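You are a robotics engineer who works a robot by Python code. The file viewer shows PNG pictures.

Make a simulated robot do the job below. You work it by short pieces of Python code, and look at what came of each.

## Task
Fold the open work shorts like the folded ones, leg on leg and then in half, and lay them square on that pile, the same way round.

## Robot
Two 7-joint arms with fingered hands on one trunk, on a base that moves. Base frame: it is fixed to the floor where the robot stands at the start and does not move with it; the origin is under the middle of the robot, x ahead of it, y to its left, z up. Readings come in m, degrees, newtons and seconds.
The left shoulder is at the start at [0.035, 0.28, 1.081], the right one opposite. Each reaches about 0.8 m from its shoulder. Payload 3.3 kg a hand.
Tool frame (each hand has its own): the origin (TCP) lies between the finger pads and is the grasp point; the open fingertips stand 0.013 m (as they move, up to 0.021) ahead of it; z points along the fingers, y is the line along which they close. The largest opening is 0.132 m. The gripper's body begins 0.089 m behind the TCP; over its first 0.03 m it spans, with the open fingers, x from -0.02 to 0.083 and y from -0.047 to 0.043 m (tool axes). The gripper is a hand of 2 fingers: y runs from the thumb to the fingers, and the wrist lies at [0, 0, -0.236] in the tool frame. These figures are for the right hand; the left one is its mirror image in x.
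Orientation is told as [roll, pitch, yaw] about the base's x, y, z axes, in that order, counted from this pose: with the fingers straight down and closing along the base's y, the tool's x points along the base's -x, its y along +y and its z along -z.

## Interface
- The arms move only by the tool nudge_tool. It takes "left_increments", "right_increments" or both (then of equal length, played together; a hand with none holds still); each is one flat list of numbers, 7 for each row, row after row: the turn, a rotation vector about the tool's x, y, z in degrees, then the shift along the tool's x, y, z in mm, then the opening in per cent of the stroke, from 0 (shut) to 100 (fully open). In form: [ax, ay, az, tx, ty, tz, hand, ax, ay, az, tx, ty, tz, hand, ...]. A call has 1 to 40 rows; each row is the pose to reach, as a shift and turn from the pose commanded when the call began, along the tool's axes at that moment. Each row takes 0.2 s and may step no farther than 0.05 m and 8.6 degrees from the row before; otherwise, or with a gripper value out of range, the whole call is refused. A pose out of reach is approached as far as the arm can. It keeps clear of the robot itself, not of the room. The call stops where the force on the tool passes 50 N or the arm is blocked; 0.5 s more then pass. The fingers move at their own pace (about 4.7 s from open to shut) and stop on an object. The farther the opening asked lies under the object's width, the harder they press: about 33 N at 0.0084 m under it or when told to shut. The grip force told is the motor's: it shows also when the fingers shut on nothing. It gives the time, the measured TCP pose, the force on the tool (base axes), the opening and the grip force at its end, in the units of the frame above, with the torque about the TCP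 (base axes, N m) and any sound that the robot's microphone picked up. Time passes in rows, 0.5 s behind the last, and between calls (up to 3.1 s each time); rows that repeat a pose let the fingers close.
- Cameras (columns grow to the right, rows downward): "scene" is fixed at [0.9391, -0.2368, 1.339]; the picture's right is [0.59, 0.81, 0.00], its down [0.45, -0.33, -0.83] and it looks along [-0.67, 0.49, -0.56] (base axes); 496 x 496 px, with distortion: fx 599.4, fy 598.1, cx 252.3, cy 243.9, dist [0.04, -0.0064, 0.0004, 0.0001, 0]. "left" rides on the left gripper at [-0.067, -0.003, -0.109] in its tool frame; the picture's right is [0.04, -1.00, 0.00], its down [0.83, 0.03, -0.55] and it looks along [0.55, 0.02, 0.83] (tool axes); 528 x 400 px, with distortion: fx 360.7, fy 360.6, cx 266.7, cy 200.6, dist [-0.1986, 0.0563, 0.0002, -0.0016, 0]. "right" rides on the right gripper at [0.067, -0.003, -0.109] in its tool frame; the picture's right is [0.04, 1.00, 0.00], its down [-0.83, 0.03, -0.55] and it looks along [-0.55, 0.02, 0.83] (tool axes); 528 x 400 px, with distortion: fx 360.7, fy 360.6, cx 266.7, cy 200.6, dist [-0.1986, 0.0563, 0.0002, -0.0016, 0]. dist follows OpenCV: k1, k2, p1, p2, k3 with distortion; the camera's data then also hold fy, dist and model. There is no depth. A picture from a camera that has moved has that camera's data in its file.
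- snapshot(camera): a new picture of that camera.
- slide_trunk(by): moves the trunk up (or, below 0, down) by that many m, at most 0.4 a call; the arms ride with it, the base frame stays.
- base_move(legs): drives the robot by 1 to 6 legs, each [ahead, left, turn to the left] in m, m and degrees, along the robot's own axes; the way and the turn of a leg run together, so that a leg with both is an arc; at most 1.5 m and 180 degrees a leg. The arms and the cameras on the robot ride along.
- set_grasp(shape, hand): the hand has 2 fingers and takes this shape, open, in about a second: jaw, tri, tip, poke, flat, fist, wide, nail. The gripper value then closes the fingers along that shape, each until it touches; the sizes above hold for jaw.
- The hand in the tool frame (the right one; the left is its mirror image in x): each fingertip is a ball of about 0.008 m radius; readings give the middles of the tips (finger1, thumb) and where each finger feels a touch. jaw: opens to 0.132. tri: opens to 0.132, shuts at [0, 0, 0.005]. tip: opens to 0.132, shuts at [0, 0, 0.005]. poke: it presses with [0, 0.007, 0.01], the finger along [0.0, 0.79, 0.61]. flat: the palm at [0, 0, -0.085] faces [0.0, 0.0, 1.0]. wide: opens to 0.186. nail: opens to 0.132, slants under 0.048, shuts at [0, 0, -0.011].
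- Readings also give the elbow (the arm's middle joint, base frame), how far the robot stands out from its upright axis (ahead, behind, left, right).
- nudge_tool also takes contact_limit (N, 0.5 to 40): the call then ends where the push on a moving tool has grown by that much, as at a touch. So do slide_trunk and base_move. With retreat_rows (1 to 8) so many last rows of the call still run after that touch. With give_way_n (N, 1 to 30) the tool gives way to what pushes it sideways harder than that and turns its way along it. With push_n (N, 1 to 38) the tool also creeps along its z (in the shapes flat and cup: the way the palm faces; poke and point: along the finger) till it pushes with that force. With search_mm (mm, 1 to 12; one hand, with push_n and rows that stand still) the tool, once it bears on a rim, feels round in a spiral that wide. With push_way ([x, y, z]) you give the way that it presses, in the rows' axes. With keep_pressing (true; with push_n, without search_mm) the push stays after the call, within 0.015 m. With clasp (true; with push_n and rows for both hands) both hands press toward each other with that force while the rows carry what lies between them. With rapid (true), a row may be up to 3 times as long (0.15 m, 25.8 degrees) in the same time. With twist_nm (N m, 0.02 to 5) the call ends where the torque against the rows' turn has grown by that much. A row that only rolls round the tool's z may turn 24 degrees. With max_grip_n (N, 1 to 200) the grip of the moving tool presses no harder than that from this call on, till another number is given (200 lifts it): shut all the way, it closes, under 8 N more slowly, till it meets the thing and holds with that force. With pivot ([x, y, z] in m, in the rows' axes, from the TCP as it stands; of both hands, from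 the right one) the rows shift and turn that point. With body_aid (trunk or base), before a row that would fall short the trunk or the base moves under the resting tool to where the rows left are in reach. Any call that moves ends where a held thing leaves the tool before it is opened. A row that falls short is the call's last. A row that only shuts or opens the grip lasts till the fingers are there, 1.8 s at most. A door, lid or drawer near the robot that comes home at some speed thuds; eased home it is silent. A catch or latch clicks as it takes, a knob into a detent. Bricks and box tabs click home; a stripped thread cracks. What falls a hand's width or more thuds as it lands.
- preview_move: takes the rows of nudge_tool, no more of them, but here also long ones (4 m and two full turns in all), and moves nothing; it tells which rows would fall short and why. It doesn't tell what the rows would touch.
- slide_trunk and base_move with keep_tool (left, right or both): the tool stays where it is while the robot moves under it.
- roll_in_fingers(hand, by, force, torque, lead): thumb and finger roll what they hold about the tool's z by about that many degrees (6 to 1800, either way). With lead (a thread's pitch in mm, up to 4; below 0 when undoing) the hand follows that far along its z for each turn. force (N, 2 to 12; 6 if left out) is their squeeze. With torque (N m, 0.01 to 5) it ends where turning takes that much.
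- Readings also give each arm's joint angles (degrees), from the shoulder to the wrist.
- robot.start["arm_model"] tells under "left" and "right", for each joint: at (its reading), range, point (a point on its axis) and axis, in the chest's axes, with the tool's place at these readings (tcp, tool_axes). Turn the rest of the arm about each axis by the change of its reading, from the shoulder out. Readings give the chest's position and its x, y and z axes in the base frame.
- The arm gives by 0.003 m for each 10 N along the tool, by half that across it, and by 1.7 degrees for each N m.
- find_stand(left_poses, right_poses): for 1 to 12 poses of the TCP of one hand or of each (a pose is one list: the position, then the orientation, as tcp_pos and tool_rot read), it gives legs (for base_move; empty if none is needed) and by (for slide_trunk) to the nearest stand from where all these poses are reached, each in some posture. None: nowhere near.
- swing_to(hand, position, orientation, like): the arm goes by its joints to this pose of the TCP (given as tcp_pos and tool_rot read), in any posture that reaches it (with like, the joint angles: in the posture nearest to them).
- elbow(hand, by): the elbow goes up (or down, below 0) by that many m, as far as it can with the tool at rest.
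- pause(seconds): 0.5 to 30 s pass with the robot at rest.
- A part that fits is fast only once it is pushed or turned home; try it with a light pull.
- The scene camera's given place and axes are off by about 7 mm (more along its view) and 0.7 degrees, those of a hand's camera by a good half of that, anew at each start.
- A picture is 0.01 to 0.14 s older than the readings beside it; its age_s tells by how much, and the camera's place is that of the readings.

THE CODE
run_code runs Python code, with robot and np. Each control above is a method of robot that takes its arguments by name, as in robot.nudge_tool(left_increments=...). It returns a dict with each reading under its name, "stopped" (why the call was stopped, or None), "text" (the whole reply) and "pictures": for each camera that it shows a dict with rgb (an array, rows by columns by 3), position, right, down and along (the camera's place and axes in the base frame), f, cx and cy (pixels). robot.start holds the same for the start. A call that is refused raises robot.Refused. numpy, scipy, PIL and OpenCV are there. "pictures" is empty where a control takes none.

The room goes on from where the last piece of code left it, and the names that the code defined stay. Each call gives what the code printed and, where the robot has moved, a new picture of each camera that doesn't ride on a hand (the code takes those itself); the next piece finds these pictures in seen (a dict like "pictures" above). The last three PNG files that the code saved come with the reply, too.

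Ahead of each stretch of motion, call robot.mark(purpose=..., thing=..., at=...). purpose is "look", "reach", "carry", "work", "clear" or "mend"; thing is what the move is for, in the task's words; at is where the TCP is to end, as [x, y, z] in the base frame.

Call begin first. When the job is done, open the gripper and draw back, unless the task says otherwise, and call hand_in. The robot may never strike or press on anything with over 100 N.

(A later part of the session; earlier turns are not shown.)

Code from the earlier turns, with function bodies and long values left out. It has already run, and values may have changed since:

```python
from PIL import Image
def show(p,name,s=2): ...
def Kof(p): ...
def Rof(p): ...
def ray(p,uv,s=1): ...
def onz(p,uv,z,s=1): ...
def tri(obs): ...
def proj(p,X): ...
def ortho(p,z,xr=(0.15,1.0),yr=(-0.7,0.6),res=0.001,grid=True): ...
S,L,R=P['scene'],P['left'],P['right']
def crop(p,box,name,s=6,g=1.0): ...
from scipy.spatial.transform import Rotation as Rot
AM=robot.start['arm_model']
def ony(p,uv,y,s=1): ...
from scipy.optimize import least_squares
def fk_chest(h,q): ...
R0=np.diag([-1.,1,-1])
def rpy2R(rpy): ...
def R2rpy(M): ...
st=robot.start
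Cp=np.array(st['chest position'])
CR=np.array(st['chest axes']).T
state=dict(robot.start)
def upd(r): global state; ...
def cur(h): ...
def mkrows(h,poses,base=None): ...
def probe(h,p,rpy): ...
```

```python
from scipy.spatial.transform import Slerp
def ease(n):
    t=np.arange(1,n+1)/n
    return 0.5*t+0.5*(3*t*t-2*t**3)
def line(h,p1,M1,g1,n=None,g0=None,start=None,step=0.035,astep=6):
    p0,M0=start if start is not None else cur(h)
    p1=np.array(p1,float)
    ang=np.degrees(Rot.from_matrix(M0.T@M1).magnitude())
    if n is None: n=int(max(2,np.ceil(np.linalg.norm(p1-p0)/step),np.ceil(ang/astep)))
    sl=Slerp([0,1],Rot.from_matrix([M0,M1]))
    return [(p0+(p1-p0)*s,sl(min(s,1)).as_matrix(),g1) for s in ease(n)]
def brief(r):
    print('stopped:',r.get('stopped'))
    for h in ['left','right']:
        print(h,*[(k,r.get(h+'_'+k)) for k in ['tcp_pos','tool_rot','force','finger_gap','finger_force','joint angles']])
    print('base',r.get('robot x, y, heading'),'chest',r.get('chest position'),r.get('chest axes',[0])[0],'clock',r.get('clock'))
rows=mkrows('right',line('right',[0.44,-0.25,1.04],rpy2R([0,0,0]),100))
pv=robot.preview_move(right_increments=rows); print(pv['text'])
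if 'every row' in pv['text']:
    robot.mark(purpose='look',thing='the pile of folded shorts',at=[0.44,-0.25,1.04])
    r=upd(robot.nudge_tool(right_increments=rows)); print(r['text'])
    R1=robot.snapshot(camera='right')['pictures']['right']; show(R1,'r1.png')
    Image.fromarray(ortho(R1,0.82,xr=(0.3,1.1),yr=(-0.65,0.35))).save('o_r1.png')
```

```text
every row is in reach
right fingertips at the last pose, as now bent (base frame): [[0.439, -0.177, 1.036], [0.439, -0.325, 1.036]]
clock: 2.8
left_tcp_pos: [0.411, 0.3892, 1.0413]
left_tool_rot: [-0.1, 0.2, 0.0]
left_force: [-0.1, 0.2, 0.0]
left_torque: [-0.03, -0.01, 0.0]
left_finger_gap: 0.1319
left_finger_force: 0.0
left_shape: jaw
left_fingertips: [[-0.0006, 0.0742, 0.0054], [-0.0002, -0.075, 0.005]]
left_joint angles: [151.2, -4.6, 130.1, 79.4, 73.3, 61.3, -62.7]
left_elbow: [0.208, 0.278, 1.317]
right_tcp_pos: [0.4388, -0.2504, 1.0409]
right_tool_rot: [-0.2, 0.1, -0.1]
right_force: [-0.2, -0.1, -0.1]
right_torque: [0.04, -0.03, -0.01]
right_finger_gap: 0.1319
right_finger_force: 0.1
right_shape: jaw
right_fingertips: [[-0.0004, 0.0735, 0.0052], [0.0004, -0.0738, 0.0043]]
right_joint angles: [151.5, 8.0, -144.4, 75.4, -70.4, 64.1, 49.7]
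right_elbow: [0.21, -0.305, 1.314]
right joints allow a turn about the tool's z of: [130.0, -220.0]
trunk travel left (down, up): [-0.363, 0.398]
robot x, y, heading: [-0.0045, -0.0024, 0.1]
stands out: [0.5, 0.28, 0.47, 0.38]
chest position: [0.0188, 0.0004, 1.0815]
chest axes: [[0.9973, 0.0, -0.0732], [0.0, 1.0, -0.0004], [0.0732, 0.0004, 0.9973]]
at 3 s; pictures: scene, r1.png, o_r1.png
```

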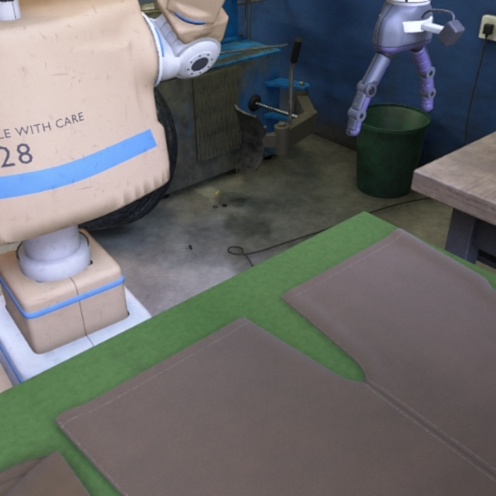

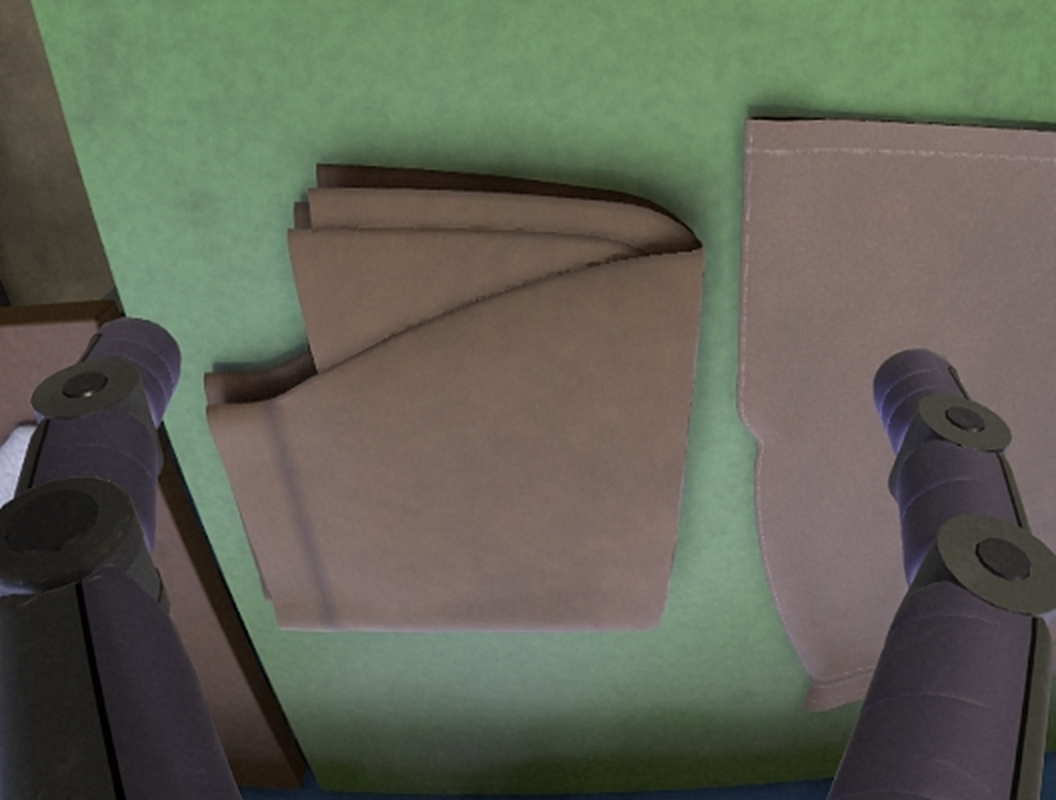

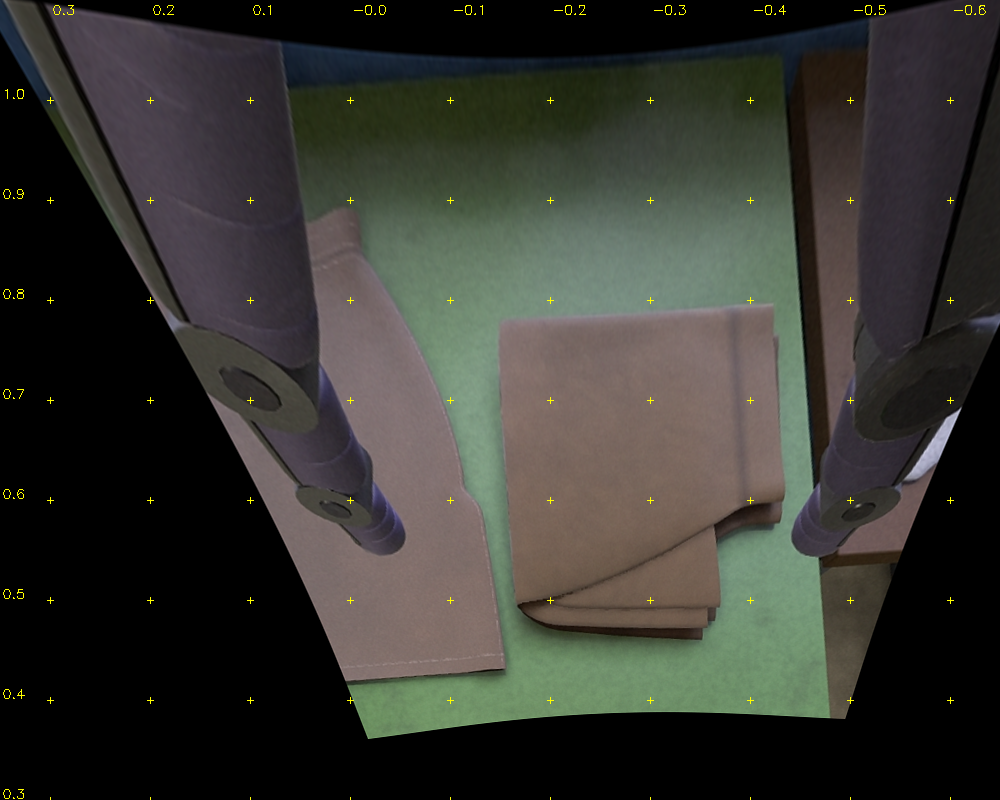

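```python
crop(R1,(90,70,370,330),'c1.png',4,1.5)
for n,ob in {'pile far-left':[(R,(373,734)),(R1,(661,628))],'pile near-left':[(R,(301,488)),(R1,(703,250))],
 'Rout':[(R,(328,387)),(R1,(748,120))],'notch':[(R,(422,608)),(R1,(761,441))],'waistcorner':[(R,(549,778)),(R1,(812,683))],
 'hemtop':[(R,(15,464)),(R1,(288,229))],'hem2':[(R,(23,440)),(R1,(309,189))]}.items():
    X,e=tri([ray(p,uv,2) for p,uv in ob]); print(n,X.round(4),np.round(e,4))
Image.fromarray(ortho(R1,0.79,xr=(0.3,1.2),yr=(-0.65,0.35))).save('o_r1.png')
```

```text
pile far-left [ 0.758  -0.1525  0.8347] [0.0021 0.0021]
pile near-left [ 0.4922 -0.1692  0.8317] [0.0003 0.0003]
Rout [ 0.4343 -0.1511  0.8098] [0.0001 0.0001]
notch [ 0.6195 -0.1072  0.8096] [0.0007 0.0007]
waistcorner [ 0.867  -0.0022  0.8088] [0. 0.]
hemtop [ 0.492  -0.3674  0.8243] [0.0001 0.0001]
hem2 [ 0.4729 -0.3552  0.8224] [0.0005 0.0005]
at 3 s; pictures: c1.png, o_r1.png
```

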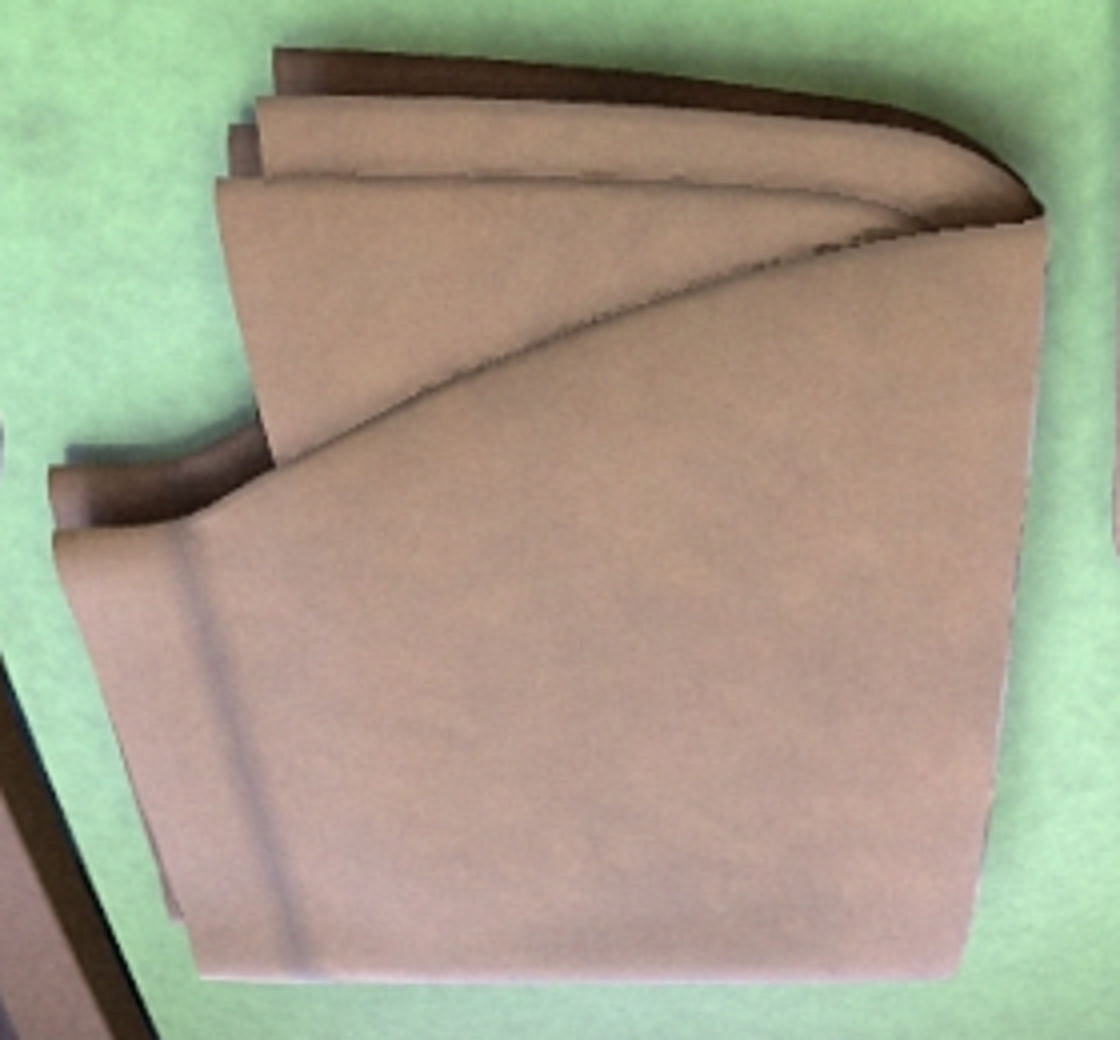

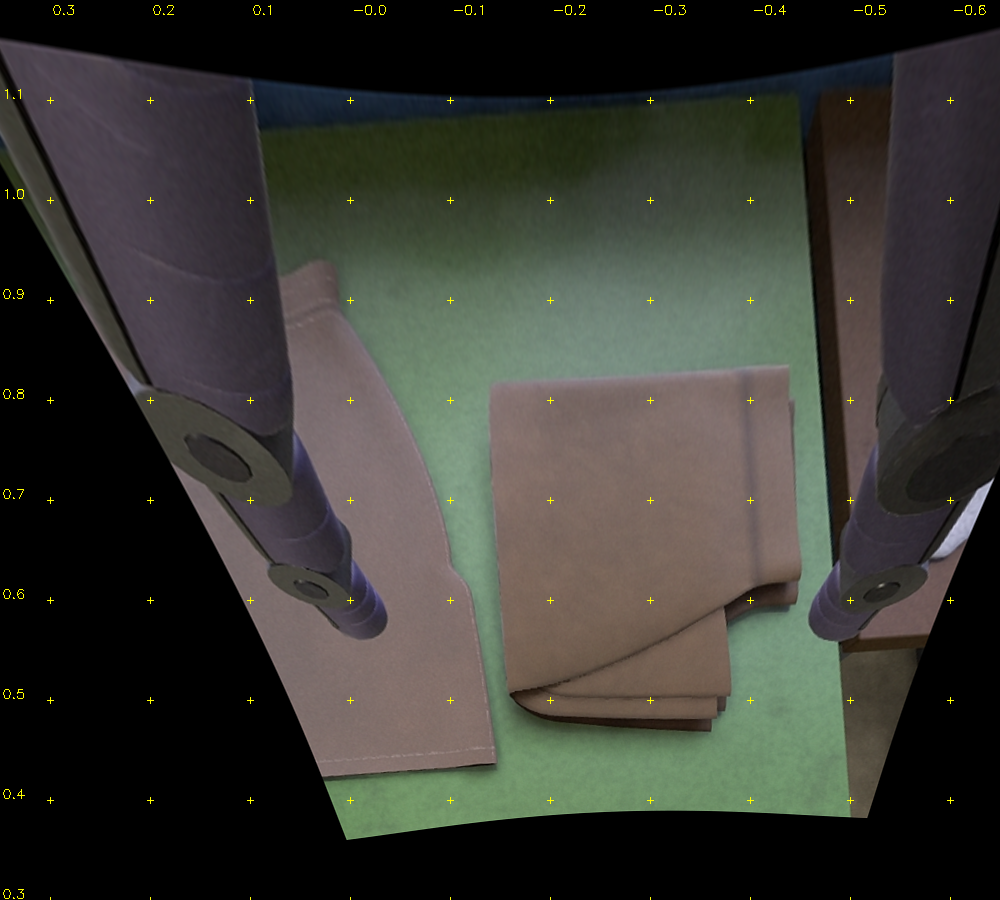

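```python
S1=seen['scene']
def onx(p,uv,x,s=1):
    o,d=ray(p,uv,s); return o+d*(x-o[0])/d[0]
print('chest lower edge',[onx(S,uv,0.10,2).round(3) for uv in [(0,487),(165,440),(290,400),(335,362),(320,245),(310,175)]])
print('ped top box',[onx(S,uv,0.105,2).round(3) for uv in [(60,632),(245,555),(256,625),(80,705)]])
print('white',[onx(S,uv,0.133,2).round(3) for uv in [(40,765),(300,630)]])
# left camera: pedestal corners (rear-left ones) and base outline
for z in (0.15,0.2,0.25,0.3): print(z,[onz(L,uv,z,2).round(3) for uv in [(640,300),(642,420),(670,438),(705,440)]], onz(R,(650,2),z,2).round(3))
print('tyre',onz(L,(480,678),0.6,2),onz(L,(480,678),0.3,2))
print('bench',tri([ray(S,(828,342),2),ray(L,(222,285),2)]))
print('pile',[onz(R1,uv,0.833,2).round(3) for uv in [(661,628),(703,250),(279,629),(206,407)]],[onz(R1,uv,0.825,2).round(3) for uv in [(288,229),(316,372)]])
print('shorts',[onz(R,uv,0.808,2).round(3) for uv in [(328,387),(817,370),(810,590),(763,751),(757,783),(549,778),(393,583),(422,608)]],[onz(R1,uv,0.808,2).round(3) for uv in [(748,120),(738,412),(761,441),(812,683),(806,708)]])
print('shortsL',[onz(L,uv,0.808,2).round(3) for uv in [(354,166),(929,110)]],[onz(S,uv,0.808,2).round(3) for uv in [(800,457),(565,595),(487,634),(112,840),(730,764)]])
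crop(R1,(0,120,200,400),'c1.png',4,1.8)
```

```text
chest lower edge [array([ 0.1  , -0.098,  0.831]), array([0.1  , 0.032, 0.826]), array([0.1  , 0.146, 0.826]), array([0.1  , 0.192, 0.849]), array([0.1  , 0.188, 0.958]), array([0.1  , 0.185, 1.017])]
ped top box [array([ 0.105, -0.085,  0.684]), array([0.105, 0.083, 0.689]), array([0.105, 0.083, 0.607]), array([ 0.105, -0.084,  0.601])]
white [array([ 0.133, -0.132,  0.581]), array([0.133, 0.114, 0.605])]
0.15 [array([-0.006,  0.242,  0.15 ]), array([-0.232,  0.23 ,  0.15 ]), array([-0.272,  0.179,  0.15 ]), array([-0.28 ,  0.116,  0.15 ])] [0.256 0.107 0.15 ]
0.2 [array([0.018, 0.249, 0.2  ]), array([-0.196,  0.237,  0.2  ]), array([-0.235,  0.189,  0.2  ]), array([-0.242,  0.13 ,  0.2  ])] [0.254 0.099 0.2  ]
0.25 [array([0.042, 0.256, 0.25 ]), array([-0.161,  0.245,  0.25 ]), array([-0.197,  0.2  ,  0.25 ]), array([-0.204,  0.143,  0.25 ])] [0.252 0.092 0.25 ]
0.3 [array([0.067, 0.263, 0.3  ]), array([-0.125,  0.253,  0.3  ]), array([-0.16,  0.21,  0.3 ]), array([-0.166,  0.157,  0.3  ])] [0.25  0.085 0.3  ]
tyre [-0.30888886  0.48665906  0.6       ] [-0.73899931  0.54109774  0.3       ]
bench (array([0.36110572, 0.52420411, 0.87518171]), [np.float64(0.0006321408268975358), np.float64(0.0006321408268976118)])
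pile [array([ 0.763, -0.151,  0.833]), array([ 0.492, -0.169,  0.833]), array([ 0.78 , -0.417,  0.833]), array([ 0.592, -0.426,  0.833])] [array([ 0.492, -0.367,  0.825]), array([ 0.572, -0.362,  0.825])]
shorts [array([ 0.436, -0.152,  0.808]), array([0.412, 0.127, 0.808]), array([0.597, 0.174, 0.808]), array([0.822, 0.196, 0.808]), array([0.885, 0.206, 0.808]), array([ 0.869, -0.002,  0.808]), array([ 0.597, -0.126,  0.808]), array([ 0.622, -0.107,  0.808])] [array([ 0.435, -0.151,  0.808]), array([ 0.599, -0.126,  0.808]), array([ 0.62 , -0.107,  0.808]), array([ 0.868, -0.002,  0.808]), array([0.906, 0.005, 0.808])]
shortsL [array([0.391, 0.476, 0.808]), array([0.413, 0.197, 0.808])] [array([0.405, 0.455, 0.808]), array([0.432, 0.185, 0.808]), array([0.434, 0.117, 0.808]), array([ 0.453, -0.15 ,  0.808]), array([0.614, 0.165, 0.808])]
at 3 s; pictures: c1.png
```

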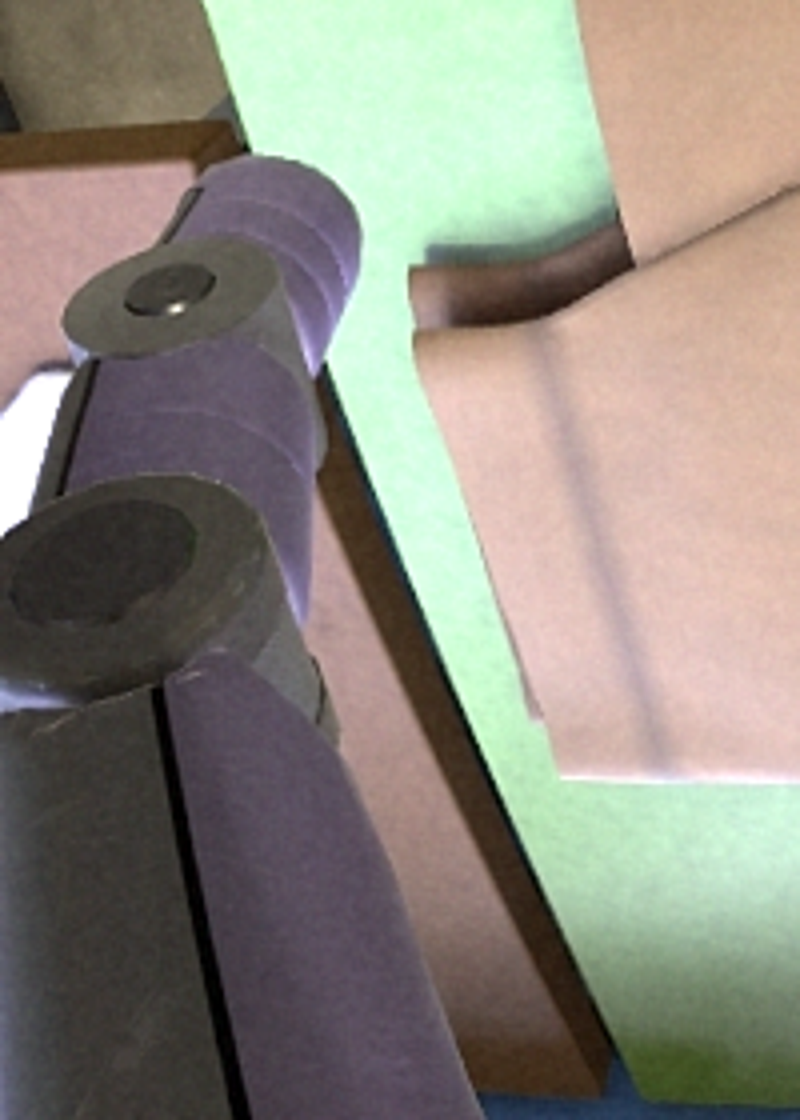

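```python
def Rz(a): return Rot.from_euler('z',a,degrees=True).as_matrix()
def Ry(a): return Rot.from_euler('y',a,degrees=True).as_matrix()
def Rx(a): return Rot.from_euler('x',a,degrees=True).as_matrix()
MD={}
for h in AM:
    m=AM[h]; ax=np.array(m['axis']); ax/=np.linalg.norm(ax,axis=1)[:,None]
    Ks=[np.array([[0,-a[2],a[1]],[a[2],0,-a[0]],[-a[1],a[0],0]]) for a in ax]
    MD[h]=dict(ax=ax,pt=np.array(m['point']),K=Ks,K2=[k@k for k in Ks],at=np.radians(m['at']),lo=np.radians(np.array(m['range'])[:,0]),hi=np.radians(np.array(m['range'])[:,1]),tcp=np.array(m['tcp']),M=np.array(m['tool_axes']).T)
I3=np.eye(3)
def fkj(h,q):
    m=MD[h];Rm=I3;t=np.zeros(3);pts=np.zeros((7,3));axs=np.zeros((7,3))
    for i in range(7):
        p=m['pt'][i];pts[i]=Rm@p+t;axs[i]=Rm@m['ax'][i]
        d=q[i]-m['at'][i];Ri=I3+np.sin(d)*m['K'][i]+(1-np.cos(d))*m['K2'][i]
        t=Rm@(p-Ri@p)+t;Rm=Rm@Ri
    p=Rm@m['tcp']+t
    J=np.vstack([np.cross(axs,p-pts).T,axs.T])
    return p,Rm@m['M'],pts,J
def logR(M):
    v=np.array([M[2,1]-M[1,2],M[0,2]-M[2,0],M[1,0]-M[0,1]])/2;s=np.linalg.norm(v);c=(np.trace(M)-1)/2
    return v*(np.arctan2(s,c)/s) if s>1e-9 else v
def ik(h,p,M,q,it=60,marg=3):
    m=MD[h];lo=m['lo']+np.radians(marg);hi=m['hi']-np.radians(marg);q=np.clip(q,lo,hi)
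    W=np.array([1,1,1,.25,.25,.25])
    for k in range(it):
        pp,MM,pts,J=fkj(h,q);e=np.r_[p-pp,logR(M@MM.T)]*W
        if np.linalg.norm(e)<3e-4:break
        Jw=J*W[:,None];free=np.ones(7,bool)
        for _ in range(3):
            Jf=Jw*free;dq=Jf.T@np.linalg.solve(Jf@Jf.T+(1e-4+0.02*e@e)*np.eye(6),e)
            bad=((q<=lo+1e-6)&(dq<0))|((q>=hi-1e-6)&(dq>0))
            if not (bad&free).any():break
            free&=~bad
        s=np.abs(dq).max()
        if s>0.35:dq*=0.35/s
        q=np.clip(q+dq,lo,hi)
    return q,np.linalg.norm(e)
def chest(b,dz=0):
    Rb=Rz(b[2]); return np.array([b[0],b[1],0])+Rb@np.array([0.0228-0.2*dz,0.003,1.0815+dz]), Rb@Ry(4.2-20*dz)
def tochest(b,dz,p,M):
    c,C=chest(b,dz); return C.T@(np.array(p)-c),C.T@M
def bodyclear(h,q):
    p,M,pts,J=fkj(h,q)
    S_=[pts[3]+(pts[4]-pts[3])*s for s in (0,.33,.66,1)]+[pts[5],pts[5]*.66+p*.34,pts[5]*.45+p*.55,pts[1]*.4+pts[3]*.6]
    d=[np.linalg.norm(np.maximum(np.abs(x-np.array([0,0,-0.08]))-np.array([0.085,0.14,0.14]),0))-0.04-0.05 for x in S_]
    return min(d)
rng=np.random.default_rng(0)
def sols(h,b,dz,p,M,n=14):
    pc,Mc=tochest(b,dz,p,M);out=[]
    for k in range(n):
        q0=MD[h]['at'] if k==0 else rng.uniform(MD[h]['lo'],MD[h]['hi'])
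        q,e=ik(h,pc,Mc,q0)
        if e<1e-3: out.append((np.degrees(q).round(0),round(bodyclear(h,q),3)))
    return out
import time
t=time.time()
for h,p in [('right',[0.82,0.37,0.81]),('left',[0.44,0.455,0.81])]:
  for yaw in (90,-90):
    print(h,yaw)
    for s in sols(h,(0.17,0.15,45),0.03,p,rpy2R([0,0,yaw])): print('  ',s)
print(time.time()-t)
```

```text
right 90
right -90
left 90
   (array([ 110.,  -12., -118.,   73.,  -65.,   24.,  -49.]), np.float64(0.037))
   (array([ 100.,  -10., -102.,   66.,  -81.,   12.,  -59.]), np.float64(0.044))
left -90
   (array([ 102.,  -10., -104.,   67.,  -79.,   13.,  122.]), np.float64(0.044))
   (array([ 104.,  -11., -109.,   69.,  -74.,   18.,  125.]), np.float64(0.042))
   (array([ 101.,  -10., -103.,   66.,  -80.,   13.,  122.]), np.float64(0.044))
   (array([ 115.,  -14., -126.,   76.,  -54.,   29.,  138.]), np.float64(0.03))
   (array([ 100.,  -10., -102.,   66.,  -81.,   12.,  121.]), np.float64(0.044))
0.4820408821105957
at 3 s; pictures: none, as the robot has not moved
```

```python
def tiltM(dirdeg,tilt,yaw):
    # fingers lean toward horizontal direction dirdeg by tilt; yaw = base yaw of the upright hand
    a=np.array([np.sin(np.radians(dirdeg)),-np.cos(np.radians(dirdeg)),0])
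    return Rot.from_rotvec(a*np.radians(tilt)).as_matrix()@Rz(yaw)@R0
print(tiltM(0,30,0)[:,2],tiltM(90,30,0)[:,2])
def fam(ss):
    f=set()
    for q,c in ss:
        if c<0.0: continue
        f.add('U' if q[2]<-95 else 'D' if q[2]<70 else 'I')
    return ''.join(sorted(f)) or '.'
t=time.time()
for dz,tl in [(0.03,0),(0.15,0),(0.03,20),(0.15,20)]:
    print('dz',dz,'tilt',tl)
    ys=np.arange(0.3,-0.61,-0.1); print('     ',' '.join('%5.1f'%y for y in ys))
    for x in np.arange(0.7,0.19,-0.05):
        row=[]
        for y in ys:
            d=np.degrees(np.arctan2(y+0.28,x-0.035))
            if np.hypot(y+0.28,x-0.035)>0.58+0.236*np.sin(np.radians(tl)): row.append('.');continue
            row.append(fam(sols('right',(0,0,0),dz,[x,y,0.81],tiltM(d,tl,d),n=8)))
        print('%.2f '%x,' '.join('%5s'%s for s in row))
print(time.time()-t)
```

```text
[ 0.5        0.        -0.8660254] [ 3.06161700e-17  5.00000000e-01 -8.66025404e-01]
dz 0.03 tilt 0
        0.3   0.2   0.1  -0.0  -0.1  -0.2  -0.3  -0.4  -0.5  -0.6
0.70      .     .     .     .     .     .     .     .     .     .
0.65      .     .     .     .     .     .     .     .     .     .
0.60      .     .     .     .     .     .     .     .     .     .
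0.55      .     .     .     .     D     D   DIU     D     .     .
0.50      .     .     .     .     U     U    IU     U     D     .
0.45      .     .     .     .     U     U    IU   DIU    IU     .
0.40      .     .     .     U     U     U    DU   DIU    DU    IU
0.35      .     .     .     U     U     U    DU    DU    DU   DIU
0.30      .     .     .     U     U     U     U    DU    DU     U
0.25      .     .     .     U     U     .     .   DIU     D     I
0.20      .     .     .     D     U     .     .     .    DI     D
dz 0.15 tilt 0
        0.3   0.2   0.1  -0.0  -0.1  -0.2  -0.3  -0.4  -0.5  -0.6
0.70      .     .     .     .     .     .     .     .     .     .
0.65      .     .     .     .     .     .     .     .     .     .
0.60      .     .     .     .     .     .     .     .     .     .
0.55      .     .     .     .     .     .     .     .     .     .
0.50      .     .     .     .     D    IU   DIU    DU     .     .
0.45      .     .     .     .    DU    DU   DIU   DIU   DIU     .
0.40      .     .     .     .     U    DU    IU   DIU    DU    DU
0.35      .     .     .     U     U     U    DU     U    DU   DIU
0.30      .     .     .     U     U     U    DU    IU    DU   DIU
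0.25      .     .     .     U     U     U    DU   DIU    IU    DU
0.20      .     .     .     U     U     U     U    DU   DIU    DU
dz 0.03 tilt 20
        0.3   0.2   0.1  -0.0  -0.1  -0.2  -0.3  -0.4  -0.5  -0.6
0.70      .     .     .     .     .     .     .     .     .     .
0.65      .     .     .     .     .     D   DIU     D     .     .
0.60      .     .     .     .    DU    DU   DIU    DU   DIU     .
0.55      .     .     .    DU    DU    DU    DU    DU   DIU   DIU
0.50      .     .     .    DU    DU    DU    DU   DIU    DU    DU
0.45      .     .    DU    DU    DU     U    DU    IU    DU   DIU
0.40      .     .     U    DU    DU     U    DU   DIU   DIU   DIU
0.35      .     .    DU    DU     U     U     U   DIU    IU   DIU
0.30      .     .    DU    DU     U     .     .     .     D    IU
0.25      .     .     U    DU     .     .     .     .     I    DI
0.20      .     .     .     .     .     .     .     .     .    DI
dz 0.15 tilt 20
        0.3   0.2   0.1  -0.0  -0.1  -0.2  -0.3  -0.4  -0.5  -0.6
0.70      .     .     .     .     .     .     .     .     .     .
0.65      .     .     .     .     .     .     .     .     .     .
0.60      .     .     .     .     .    DI   DIU     D     .     .
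0.55      .     .     .     .    DU    DU   DIU   DIU   DIU     .
0.50      .     .     .    DU     U    DU   DIU    DU    DU   DIU
0.45      .     .     .    DU    DU    DU    DU    DU    DU   DIU
0.40      .     .     U    DU    DU    DU    DU    DU    DU    DU
0.35      .     .    DU     U    DU    DU    DU   DIU   DIU    IU
0.30      .     .     U    DU     U    DU    DU    DU    DU   DIU
0.25      .     .     U     U     U    DU    DU   DIU   DIU    DU
0.20      .     .     U     .     .     .     .     U   DIU   DIU
19.23505449295044
at 3 s; pictures: none, as the robot has not moved
```

```python
G0=np.array([0.4125,0.161]);GA=4.7
def guv(u,v,z=0.81):
    a=np.radians(GA); return np.array([G0[0]+u*np.cos(a)-v*np.sin(a),G0[1]+u*np.sin(a)+v*np.cos(a),z])
# wrist-only reach table: for each arm, least tilt for a TCP at (x,y) in the robot frame
seedsR=[np.radians(s) for s in ([150,0,-120,80,-70,60,0],[100,-10,-100,60,-75,15,0],[60,-10,-20,50,-20,70,0],[80,-20,-50,30,-40,40,0])]
def best_tilt(x,y,dz,z=0.81):
    d0=np.degrees(np.arctan2(y+0.28,x-0.035)); r=np.hypot(y+0.28,x-0.035)
    for tl in (0,10,20,30,40,50):
        if r>0.57+0.236*np.sin(np.radians(tl)): continue
        for d in ([d0] if tl==0 else [d0,d0+30]):
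            pc,Mc=tochest((0,0,0),dz,[x,y,z],tiltM(d,tl,d))
            for s in seedsR:
                q,e=ik('right',pc,Mc,s,it=30,marg=4)
                if e<1e-3 and bodyclear('right',q)>0.0: return tl
    return 99
t=time.time()
xs=np.arange(0.15,0.76,0.04);ys=np.arange(-0.68,0.33,0.04)
TT={}
for dz in (0.03,):
    TT[dz]=np.array([[best_tilt(x,y,dz) for y in ys] for x in xs])
    print('     ',' '.join('%3d'%round(y*100) for y in ys[::-1]))
    for i in range(len(xs))[::-1]: print('%.2f '%xs[i],' '.join('%3d'%v if v<99 else '  .' for v in TT[dz][i,::-1]))
print(time.time()-t)
```

```text
32  28  24  20  16  12   8   4   0  -4  -8 -12 -16 -20 -24 -28 -32 -36 -40 -44 -48 -52 -56 -60 -64 -68
0.75    .   .   .   .   .   .   .   .   .   .   .   .   .  50  50  50  50  50   .   .   .   .   .   .   .   .
0.71    .   .   .   .   .   .   .   .   .  50  50  40  40  40  40  40  40  40  40  40  50  50   .   .   .   .
0.67    .   .   .   .   .   .   .  50  40  40  30  30  30  30  30  30  30  30  30  30  30  40  40  50   .   .
0.63    .   .   .   .   .   .  50  40  30  30  30  20  20  20  20  20  20  20  20  20  20  30  30  40  40  50
0.59    .   .   .   .   .  50  40  30  30  20  20  20  10  10  10  10  10  10  20  20  20  20  20  30  30  40
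0.55    .   .   .   .  50  40  30  30  20  20  10  10  10  10  10   0  10  10  10  10  10  20  20  20  20  30
0.51    .   .   .  50  40  30  30  20  10  10   0   0   0   0   0   0   0   0   0   0  10  10  10  20  20  20
0.47    .   .   .  50  40  30  20  20  10   0   0   0   0   0   0   0   0   0   0   0   0   0  10  10  10  10
0.43    .   .  50  40  30  30  20  10   0   0   0   0   0   0   0   0   0   0   0   0   0   0   0   0  10  10
0.39    .   .  50  40  30  20  10  10   0   0   0   0   0   0   0   0   0   0   0   0   0   0   0   0   0  10
0.35    .   .  50  40  30  20  10  10   0   0   0   0   0   0   0   0   0   0   0   0   0   0   0   0   0   0
0.31    .   .  50  40  30  20  10   0   0   0   0   0   0   0   0   0   0   0   0   0   0   0   0   0   0   0
0.27    .   .  40  40  30  20  10   0   0   0   0   0   0   0   0   0   0   0   0   0   0   0   0   0   0   0
0.23    .   .  50  40  30  20  10  10   0   0   0   0   .   .   .   .   .   .   .   0   0   0   0   0   0   0
0.19    .   .  50  40  30  20  20  10  10  10   .   .   .   .   .   .   .   .   .   .   0   0   0   0   0   0
0.15    .   .   .   .   .   .   .   .   .   .   .   .   .   .   .   .   .   .   .   .   .   0   0   0   0   0
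19.158809423446655
at 3 s; pictures: none, as the robot has not moved
```

```python
from scipy.interpolate import RegularGridInterpolator as RGI
TI=RGI((xs,ys),np.minimum(TT[0.03],70).astype(float),bounds_error=False,fill_value=99)
LEGS=[np.array([0.335,0.43]),np.array([0.39,-0.44])]
def legclear(b):
    d=9
    for Lg in LEGS:
        for dx in np.arange(0,0.4,0.05):
            p=Lg+dx*np.array([1,0.07]); l=Rz(-b[2])[:2,:2]@(p-np.array(b[:2]))
            d=min(d,np.linalg.norm(np.maximum(np.abs(l)-np.array([0.28-0.05,0.25-0.05]),0))-0.05-0.02)
    return d
def rob(b,p): return Rz(-b[2])[:2,:2]@(np.array(p[:2])-np.array(b[:2]))
def search(pl,pr,edge=0.15,top=6):
    out=[]
    for hd in range(-70,71,5):
        for y in np.arange(-0.25,0.26,0.025):
            for back in (0,0.04,0.08):
                b=(0.333-0.068*y-edge-back,y,hd)
                if legclear(b)<0.03: continue
                tl=[float(TI(rob(b,p)*[1,-1])[0]) for p in pl];tr=[float(TI(rob(b,p))[0]) for p in pr]
                out.append((max(tl+tr)+0.1*sum(tl+tr),np.round(b,3),np.round(tl),np.round(tr)))
    out.sort(key=lambda a:a[0])
    for o in out[:top]: print('   ',*o[1:])
for uf,vf in [(0.42,0.19),(0.38,0.215)]:
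    N0,F0,N1,F1=guv(0.05,0.295),guv(uf,vf),guv(0.05,-0.295),guv(uf,-vf)
    print(N0,F0,N1,F1)
    print('L near,R far start');search([N0],[F0]);print('end');search([N1],[F1])
    print('L far,R near start');search([F0],[N0],top=2);print('end');search([F1],[N1],top=2)
```

```text
[0.43816001 0.45910495 0.81      ] [0.81551939 0.38477528 0.81      ] [ 0.48650373 -0.1289111   0.81      ] [0.84665602 0.00605307 0.81      ]
L near,R far start
    [ 0.176  0.1   55.   ] [6.] [13.]
    [ 0.175  0.125 55.   ] [6.] [13.]
    [ 0.175  0.125 60.   ] [14.] [9.]
    [ 0.175  0.125 50.   ] [0.] [15.]
    [ 0.176  0.1   60.   ] [14.] [14.]
    [ 0.178  0.075 55.   ] [7.] [17.]
end
    [ 0.195 -0.175 35.   ] [22.] [22.]
    [ 0.197 -0.2   40.   ] [23.] [20.]
    [ 0.193 -0.15  30.   ] [22.] [23.]
    [ 0.197 -0.2   35.   ] [17.] [25.]
    [ 0.192 -0.125 25.   ] [22.] [25.]
    [ 0.195 -0.175 30.   ] [16.] [26.]
L far,R near start
    [ 0.18  0.05 25.  ] [56.] [61.]
    [ 0.133  0.15  45.   ] [70.] [2.]
end
    [  0.183  -0.    -35.   ] [8.] [8.]
    [  0.185  -0.025 -25.   ] [10.] [2.]
[0.43816001 0.45910495 0.81      ] [0.77360543 0.40641367 0.81      ] [ 0.48650373 -0.1289111   0.81      ] [ 0.80883899 -0.0221404   0.81      ]
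L near,R far start
    [ 0.175  0.125 55.   ] [6.] [10.]
    [ 0.176  0.1   55.   ] [6.] [11.]
    [ 0.175  0.125 50.   ] [0.] [13.]
    [ 0.175  0.125 60.   ] [14.] [8.]
    [ 0.176  0.1   60.   ] [14.] [10.]
    [ 0.133  0.15  50.   ] [10.] [15.]
end
    [ 0.195 -0.175 30.   ] [16.] [15.]
    [ 0.197 -0.2   35.   ] [17.] [13.]
    [ 0.193 -0.15  25.   ] [16.] [17.]
    [ 0.197 -0.2   30.   ] [11.] [18.]
    [ 0.195 -0.175 25.   ] [10.] [20.]
    [ 0.192 -0.125 20.   ] [16.] [21.]
L far,R near start
    [ 0.18  0.05 30.  ] [54.] [46.]
    [ 0.138  0.075 25.   ] [57.] [47.]
end
    [  0.186  -0.05  -25.   ] [3.] [4.]
    [  0.183  -0.    -30.   ] [4.] [4.]
at 3 s; pictures: none, as the robot has not moved
```

```python
ZC=0.808
def follow(h,seq,q,dz=0.04,verbose=True):
    # seq: list of (name,base,p,M)
    ok=True;prev=None
    for nm,b,p,M in seq:
        if prev is not None:
            sl=Slerp([0,1],Rot.from_matrix([prev[2],M]))
            for s in np.linspace(0,1,7)[1:-1]:
                bb=np.array(prev[0])*(1-s)+np.array(b)*s
                q,e=ik(h,*tochest(bb,dz,prev[1]*(1-s)+p*s,sl(s).as_matrix()),q,marg=3)
        q,e=ik(h,*tochest(b,dz,p,M),q,it=150,marg=3)
        if verbose: print('  ',h,nm,np.round(rob(b,p),3),np.degrees(q).round(0),'err %.3f clear %.3f'%(e,bodyclear(h,q)))
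        ok&=e<1e-3;prev=(b,p,M)
    return ok,q
def planA(S0,S1,ride=0.29,ln=(15,25,20,25),lf=(22,25,25,30)):
    a=np.radians(GA); Sr=(S0[0]+ride*np.sin(a),S0[1]-ride*np.cos(a),S0[2])
    yn=-90+GA
    Ls=[('hover',S0,guv(0.042,0.297,0.95),tiltM(yn,ln[0],yn)),('grasp',S0,guv(0.042,0.297,0.818),tiltM(yn,ln[0],yn)),
        ('A',S0,guv(0.065,0.15,ZC+0.245),tiltM(yn,ln[1],yn)),('ride',Sr,guv(0.065,0.15-ride,ZC+0.245),tiltM(yn,ln[1],yn)),
        ('turn',S1,guv(0.065,0.15-ride,ZC+0.245),tiltM(yn,ln[1],yn)),('mid',S1,guv(0.065,-0.24,ZC+0.16),tiltM(yn,ln[2],yn)),('end',S1,guv(0.065,-0.29,ZC+0.03),tiltM(yn,ln[3],yn))]
    Rs=[('hover',S0,guv(0.43,0.19,0.95),tiltM(65,lf[0]+5,75)),('grasp',S0,guv(0.43,0.19,0.818),tiltM(75,lf[0],75)),
        ('A',S0,guv(0.407,0.145,ZC+0.125),tiltM(60,lf[1],90)),('ride',Sr,guv(0.407,0.145-ride,ZC+0.125),tiltM(60,lf[1],90)),
        ('turn',S1,guv(0.407,0.145-ride,ZC+0.125),tiltM(60,lf[1]+8,90)),('end',S1,guv(0.407,-0.19,ZC+0.03),tiltM(60,lf[3],110))]
    return Ls,Rs
S0=(0.175,0.125,48);S1_=(0.197,-0.175,33)
print(legclear(S0),legclear(S1_))
Ls,Rs=planA(S0,S1_)
follow('left',Ls,np.radians([130,-10,-110,70,-75,40,100]))
follow('right',Rs,np.radians(state['right_joint angles']))
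```

```text
0.03372006878802253 0.057363034263437584
   left hover [0.42  0.035] [ 119.   -8. -113.   55.  -78.   50.  110.] err 0.000 clear 0.042
   left grasp [0.42  0.035] [ 102.   -5. -112.   59.  -68.   33.  114.] err 0.000 clear 0.059
   left A [ 0.336 -0.088] [ 133.  -20. -111.   50.  -66.   72.  132.] err 0.000 clear 0.004
   left ride [ 0.336 -0.088] [ 133.  -20. -111.   50.  -66.   72.  132.] err 0.000 clear 0.004
   left turn [0.355 0.01 ] [125.   7. -91.  76. -79.  48. 143.] err 0.000 clear 0.076
   left mid [ 0.307 -0.078] [116.  -8. -88.  81. -72.  31. 160.] err 0.000 clear 0.041
   left end [ 0.283 -0.122] [ 97. -12. -97.  81. -60.  15. 159.] err 0.000 clear 0.039
   right hover [ 0.629 -0.309] [ 124.   22. -144.   61.  -36.   31.   27.] err 0.000 clear 0.122
   right grasp [ 0.629 -0.309] [ 104.   18. -144.   46.  -29.   34.   25.] err 0.000 clear 0.121
   right A [ 0.581 -0.326] [ 129.   29. -144.   79.  -39.   21.   14.] err 0.000 clear 0.137
   right ride [ 0.581 -0.326] [ 129.   29. -144.   79.  -39.   21.   14.] err 0.000 clear 0.137
   right turn [ 0.653 -0.156] [ 117.    8. -138.   57.  -30.   25.   12.] err 0.000 clear 0.090
   right end [ 0.632 -0.196] [ 110.   13. -144.   64.  -22.   18.   -8.] err 0.000 clear 0.106
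at 3 s; pictures: none, as the robot has not moved
```

```python
def torobot(b,p,M):
    # world pose for stance b -> the same robot-relative pose at the present stance
    c=state['robot x, y, heading']
    Rr=Rz(c[2]-b[2]); return np.array([c[0],c[1],0])+Rr@(np.array(p)-np.array([b[0],b[1],0])),Rr@M
yn=-90+GA
S0=(0.172,0.12,48)
hovL=(guv(0.042,0.29,0.99),tiltM(yn,15,yn)); hovR=(guv(0.42,0.19,0.98),tiltM(65,27,75))
robot.mark(purpose='reach',thing='left leg of the open shorts: waist corner (right hand) and hem corner (left hand)',at=[float(v) for v in hovR[0]])
r=upd(robot.slide_trunk(by=0.04)); brief(r)
pR,MR=torobot(S0,*hovR); pL,ML=torobot(S0,*hovL)
print(pR,R2rpy(MR),pL,R2rpy(ML))
rows=mkrows('right',line('right',pR,MR,48,n=10))
pv=robot.preview_move(right_increments=rows); print(pv['text'])
if 'every row' in pv['text']:
    r=upd(robot.nudge_tool(right_increments=rows)); brief(r); print(r['right_fingertips'])
q,e=ik('left',*tochest(S0,0.04,*hovL),np.radians([125,-5,-105,62,-70,50,110]),marg=8); print(np.degrees(q).round(0),e)
```

```text
stopped: None
left ('tcp_pos', [0.4119, 0.3892, 1.0807]) ('tool_rot', [-0.1, 0.2, 0.0]) ('force', [0.1, 0.1, 0.0]) ('finger_gap', 0.1319) ('finger_force', 0.1) ('joint angles', [146.0, -4.6, 124.6, 74.1, 83.9, 57.6, -55.4])
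right ('tcp_pos', [0.4398, -0.2509, 1.0805]) ('tool_rot', [-0.1, -0.2, -0.1]) ('force', [-0.2, -0.3, 0.0]) ('finger_gap', 0.1319) ('finger_force', 0.0) ('joint angles', [145.8, 9.0, -137.1, 68.8, -83.9, 59.4, 40.2])
base [-0.0045, -0.0024, 0.1] chest [0.0154, 0.0005, 1.121] [0.9985, 0.0, -0.055] clock 3.9
[ 0.62338938 -0.30236344  0.98      ] [ -5.05625879 -26.55734957  28.29399382] [0.41629395 0.02929223 0.99      ] [   0.   -15.  -133.2]
every row is in reach
right fingertips at the last pose, as now bent (base frame): [[0.592, -0.235, 0.97], [0.657, -0.368, 0.982]]
stopped: None
left ('tcp_pos', [0.4113, 0.3887, 1.0817]) ('tool_rot', [-0.1, 0.1, 0.0]) ('force', [0.0, 0.1, -0.1]) ('finger_gap', 0.1319) ('finger_force', 0.1) ('joint angles', [146.3, -4.6, 124.6, 74.1, 84.0, 57.8, -55.3])
right ('tcp_pos', [0.623, -0.3021, 0.9801]) ('tool_rot', [-4.9, -26.4, 28.4]) ('force', [0.0, 0.3, -0.8]) ('finger_gap', 0.0626) ('finger_force', 0.0) ('joint angles', [122.5, 24.3, -126.5, 58.4, -55.4, 26.4, 15.1])
base [-0.0045, -0.0024, 0.1] chest [0.0156, -0.0001, 1.1206] [0.9985, 0.0, -0.0553] clock 6.5
[[-0.0001, 0.0388, 0.0057], [0.0001, -0.0402, 0.0045]]
[ 126.  -12. -122.   51.  -75.   63.  110.] 8.460899235130992e-05
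at 6 s; pictures: scene
```

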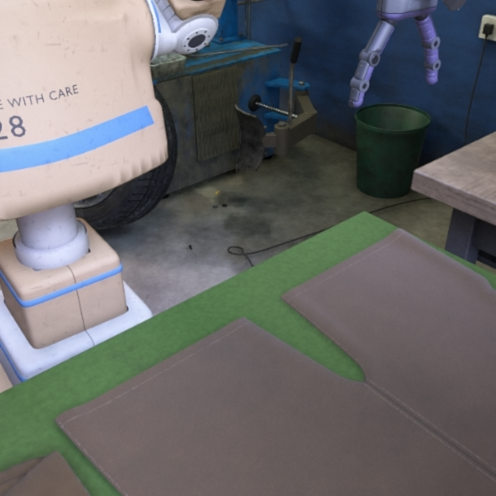

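```python
R2=robot.snapshot(camera='right')['pictures']['right']; show(R2,'r2.png')
try:
    r=upd(robot.swing_to(hand='left',position=[float(v) for v in pL],orientation=[float(v) for v in R2rpy(ML)],like=[126,-8,-115,55,-75,58,110])); brief(r)
except robot.Refused as e: print('refused',e)
```

```text
refused it found no way there; nothing moved
at 6 s; pictures: scene, r2.png
```

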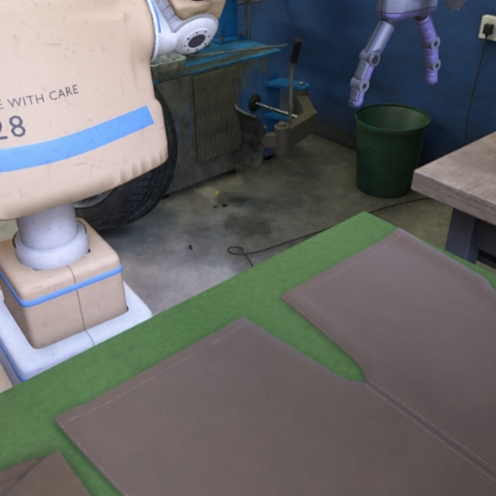

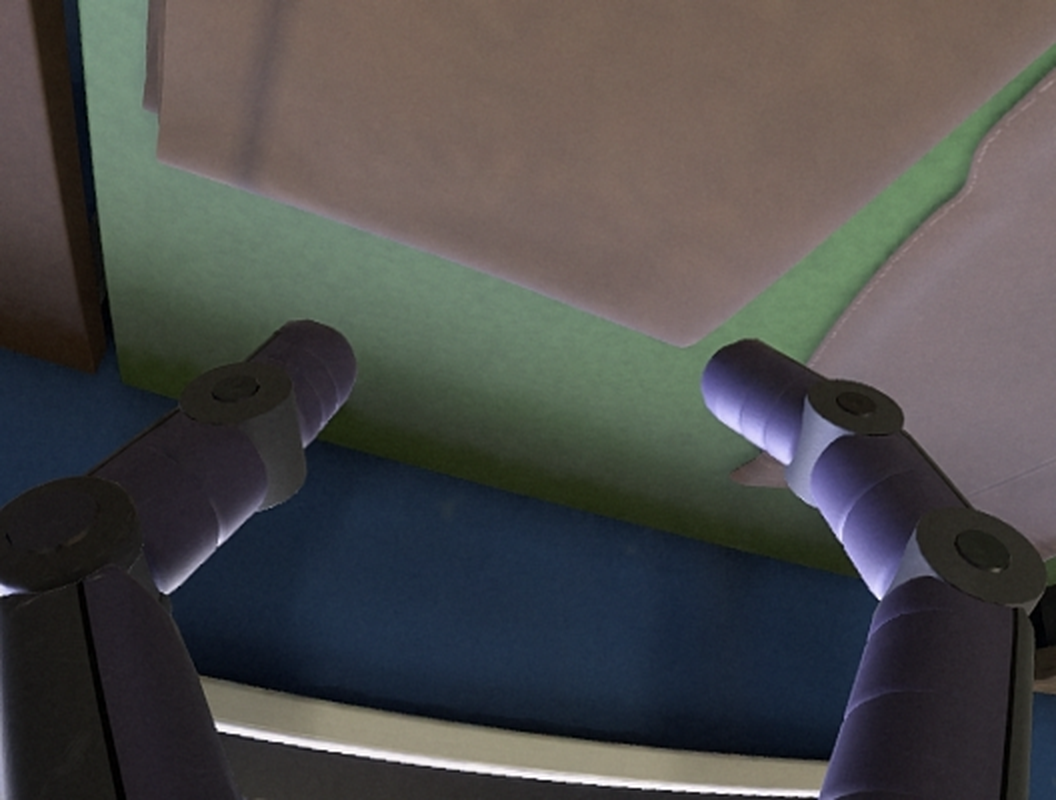

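```python
print(robot.preview_move(left_increments=mkrows('left',line('left',pL,ML,48,n=24)))['text'][:700])
qa=np.radians(state['left_joint angles']); qb=q.copy()
c0,C0=chest((-0.0045,-0.0024,0.1),0.04)
def wpose(h,q):
    p,M,pts,J=fkj(h,q); return c0+C0@p,C0@M,c0+pts@C0.T
N=11
def unpack(x): return np.vstack([qa,x.reshape(N-2,7),qb])
def res(x):
    Q=unpack(x);W=[wpose('left',q_) for q_ in Q];r_=[]
    for i in range(N-1):
        r_+=list((W[i+1][0]-W[i][0])*6)+list(logR(W[i+1][1]@W[i][1].T)*0.5)+list((Q[i+1]-Q[i])*0.5)
    for i in range(1,N-1):
        r_.append(min(bodyclear('left',Q[i])-0.02,0)*20); r_.append(min(W[i][0][2]-0.98,0)*20)
    return np.array(r_)
x0=np.linspace(qa,qb,N)[1:-1].ravel()
lo=np.tile(MD['left']['lo']+0.06,N-2);hi=np.tile(MD['left']['hi']-0.06,N-2)
so=least_squares(res,np.clip(x0,lo+1e-3,hi-1e-3),bounds=(lo,hi),max_nfev=60)
Q=unpack(so.x)
for q_ in Q:
    p,M,pts=wpose('left',q_);print(np.degrees(q_).round(0),p.round(3),M[:,2].round(2),R2rpy(M).round(0),'elbow',pts[3].round(2))
```

```text
left hand would fall short: row 13, 14, 15, 16, 17, 18, 19, 20, 21, 22, 23, 24 (row 13: the arm would meet the robot's body; short by 0.014 m and 5.0 degrees; another posture of the arm reaches the last pose; with body_aid the robot looks for a place from which the rows are in reach)
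left fingertips at the last pose, as now bent (base frame): [[0.468, -0.022, 0.986], [0.359, 0.08, 0.986]]
[146.  -5. 125.  74.  84.  58. -55.] [0.402 0.389 1.084] [-0. -0. -1.] [-0.  0.  0.] elbow [0.21 0.28 1.35]
[131. -16. 126.  53.  75.  72. -29.] [0.464 0.386 1.069] [-0.1   0.52 -0.85] [32. -0. 12.] elbow [0.26 0.22 1.28]
[110. -20. 121.  28.  64.  92.  -8.] [0.518 0.379 1.053] [-0.07  0.89 -0.46] [ 61. -19.  15.] elbow [0.3  0.21 1.19]
[ 85. -20.  92.   5.  45. 106.   8.] [0.549 0.353 1.038] [0.07 0.98 0.16] [103. -45. -13.] elbow [0.31 0.21 1.08]
[ 67. -20.  51.   5.  27. 104.  21.] [0.557 0.305 1.025] [0.24 0.73 0.64] [153. -44. -72.] elbow [0.29 0.2  1.01]
[ 54. -10.  12.   8.   8. 103.  32.] [0.558 0.257 1.015] [0.33 0.22 0.92] [ 168.  -20. -114.] elbow [0.27 0.24 0.96]
[ 52.   6. -24.  15. -11.  99.  42.] [0.551 0.208 1.007] [ 0.28 -0.39  0.88] [ 152.   -3. -150.] elbow [0.26 0.3  0.95]
[ 63.  21. -57.  26. -30.  92.  53.] [0.534 0.158 1.001] [ 0.09 -0.85  0.52] [ 122.   -9. -180.] elbow [0.28 0.36 0.99]
[ 85.  25. -86.  38. -48.  82.  67.] [0.506 0.111 0.996] [-0.13 -0.99 -0.03] [ 88. -31. 174.] elbow [0.3  0.38 1.08]
[ 108.   13. -108.   46.  -64.   70.   86.] [0.466 0.067 0.993] [-0.27 -0.74 -0.62] [  36.  -40. -159.] elbow [0.31 0.32 1.19]
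[ 126.  -12. -122.   51.  -75.   63.  110.] [0.416 0.029 0.99 ] [-0.18 -0.19 -0.97] [   0.  -15. -133.] elbow [0.27 0.2  1.26]
at 6 s; pictures: scene
```

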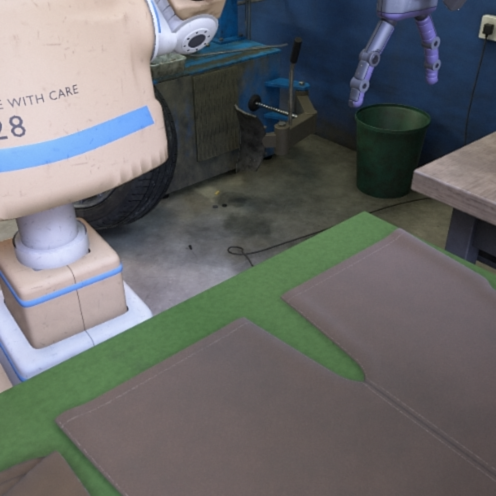

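```python
def res(x):
    Q=unpack(x);W=[wpose('left',q_) for q_ in Q];r_=[]
    for i in range(N-1):
        r_+=list((W[i+1][0]-W[i][0])*5)+list(logR(W[i+1][1]@W[i][1].T)*0.9)+list((Q[i+1]-Q[i])*0.5)
    for i in range(1,N-1):
        r_.append(min(bodyclear('left',Q[i])-0.02,0)*20); r_.append(min(W[i][0][2]-0.98,0)*20); r_.append(min(W[i][2][:,2].min()-0.98,0)*20)
    return np.array(r_)
best=[]
for mid in ([85,0,0,20,0,-70,30],[85,0,0,15,0,-20,30],[90,0,0,30,0,-90,130]):
    qm=np.radians(mid); x0=np.vstack([np.linspace(qa,qm,6)[1:],np.linspace(qm,qb,6)[1:-1]]).ravel()
    so=least_squares(res,np.clip(x0,lo+1e-3,hi-1e-3),bounds=(lo,hi),max_nfev=60); best.append((so.cost,so.x)); print(so.cost)
Q=unpack(min(best,key=lambda a:a[0])[1])
for q_ in Q:
    p,M,pts=wpose('left',q_);print(np.degrees(q_).round(0),p.round(3),M[:,2].round(2),R2rpy(M).round(0),'elbow',pts[3].round(2),'wrist',pts[5].round(2))
```

```text
2.0798143684118675
2.0798143690371247
2.079814368968007
[146.  -5. 125.  74.  84.  58. -55.] [0.402 0.389 1.084] [-0. -0. -1.] [-0.  0.  0.] elbow [0.21 0.28 1.35] wrist [0.4  0.39 1.32]
[135. -14. 119.  65.  81.  40. -54.] [0.497 0.344 1.055] [ 0.18  0.09 -0.98] [  7. -10.  -7.] elbow [0.25 0.23 1.3 ] wrist [0.45 0.32 1.29]
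[121. -20. 104.  49.  81.  19. -47.] [0.583 0.296 1.028] [ 0.37  0.13 -0.92] [ 14. -19. -18.] elbow [0.28 0.21 1.25] wrist [0.5  0.27 1.25]
[108. -18.  75.  25.  81. -12. -33.] [0.642 0.245 1.008] [ 0.51  0.07 -0.86] [ 19. -24. -32.] elbow [0.3  0.22 1.2 ] wrist [0.52 0.23 1.21]
[103. -15.  41.   6.  61. -43. -12.] [0.682 0.196 0.993] [ 0.57 -0.05 -0.82] [ 24. -27. -49.] elbow [0.31 0.22 1.19] wrist [0.55 0.21 1.19]
[ 97. -12.  14.   5.  19. -63.  18.] [0.703 0.153 0.985] [ 0.55 -0.16 -0.82] [ 26. -24. -67.] elbow [0.31 0.22 1.17] wrist [0.57 0.19 1.18]
[ 96.  -8.  -6.   5. -29. -61.  51.] [0.691 0.115 0.98 ] [ 0.53 -0.23 -0.82] [ 30. -19. -84.] elbow [0.31 0.24 1.17] wrist [0.57 0.17 1.17]
[101.  -6. -36.   5. -66. -34.  78.] [0.647 0.085 0.979] [ 0.47 -0.34 -0.81] [  32.  -17. -101.] elbow [0.31 0.23 1.18] wrist [0.53 0.17 1.17]
[105.  -4. -71.  20. -81.   1.  95.] [0.587 0.059 0.98 ] [ 0.31 -0.39 -0.87] [  26.  -15. -114.] elbow [0.31 0.23 1.19] wrist [0.51 0.15 1.18]
[ 115.   -5. -101.   39.  -81.   35.  105.] [0.507 0.041 0.982] [ 0.07 -0.34 -0.94] [  15.  -14. -125.] elbow [0.3  0.23 1.22] wrist [0.49 0.12 1.2 ]
[ 126.  -12. -122.   51.  -75.   63.  110.] [0.416 0.029 0.99 ] [-0.18 -0.19 -0.97] [   0.  -15. -133.] elbow [0.27 0.2  1.26] wrist [0.46 0.07 1.22]
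at 6 s; pictures: none, as the robot has not moved
```

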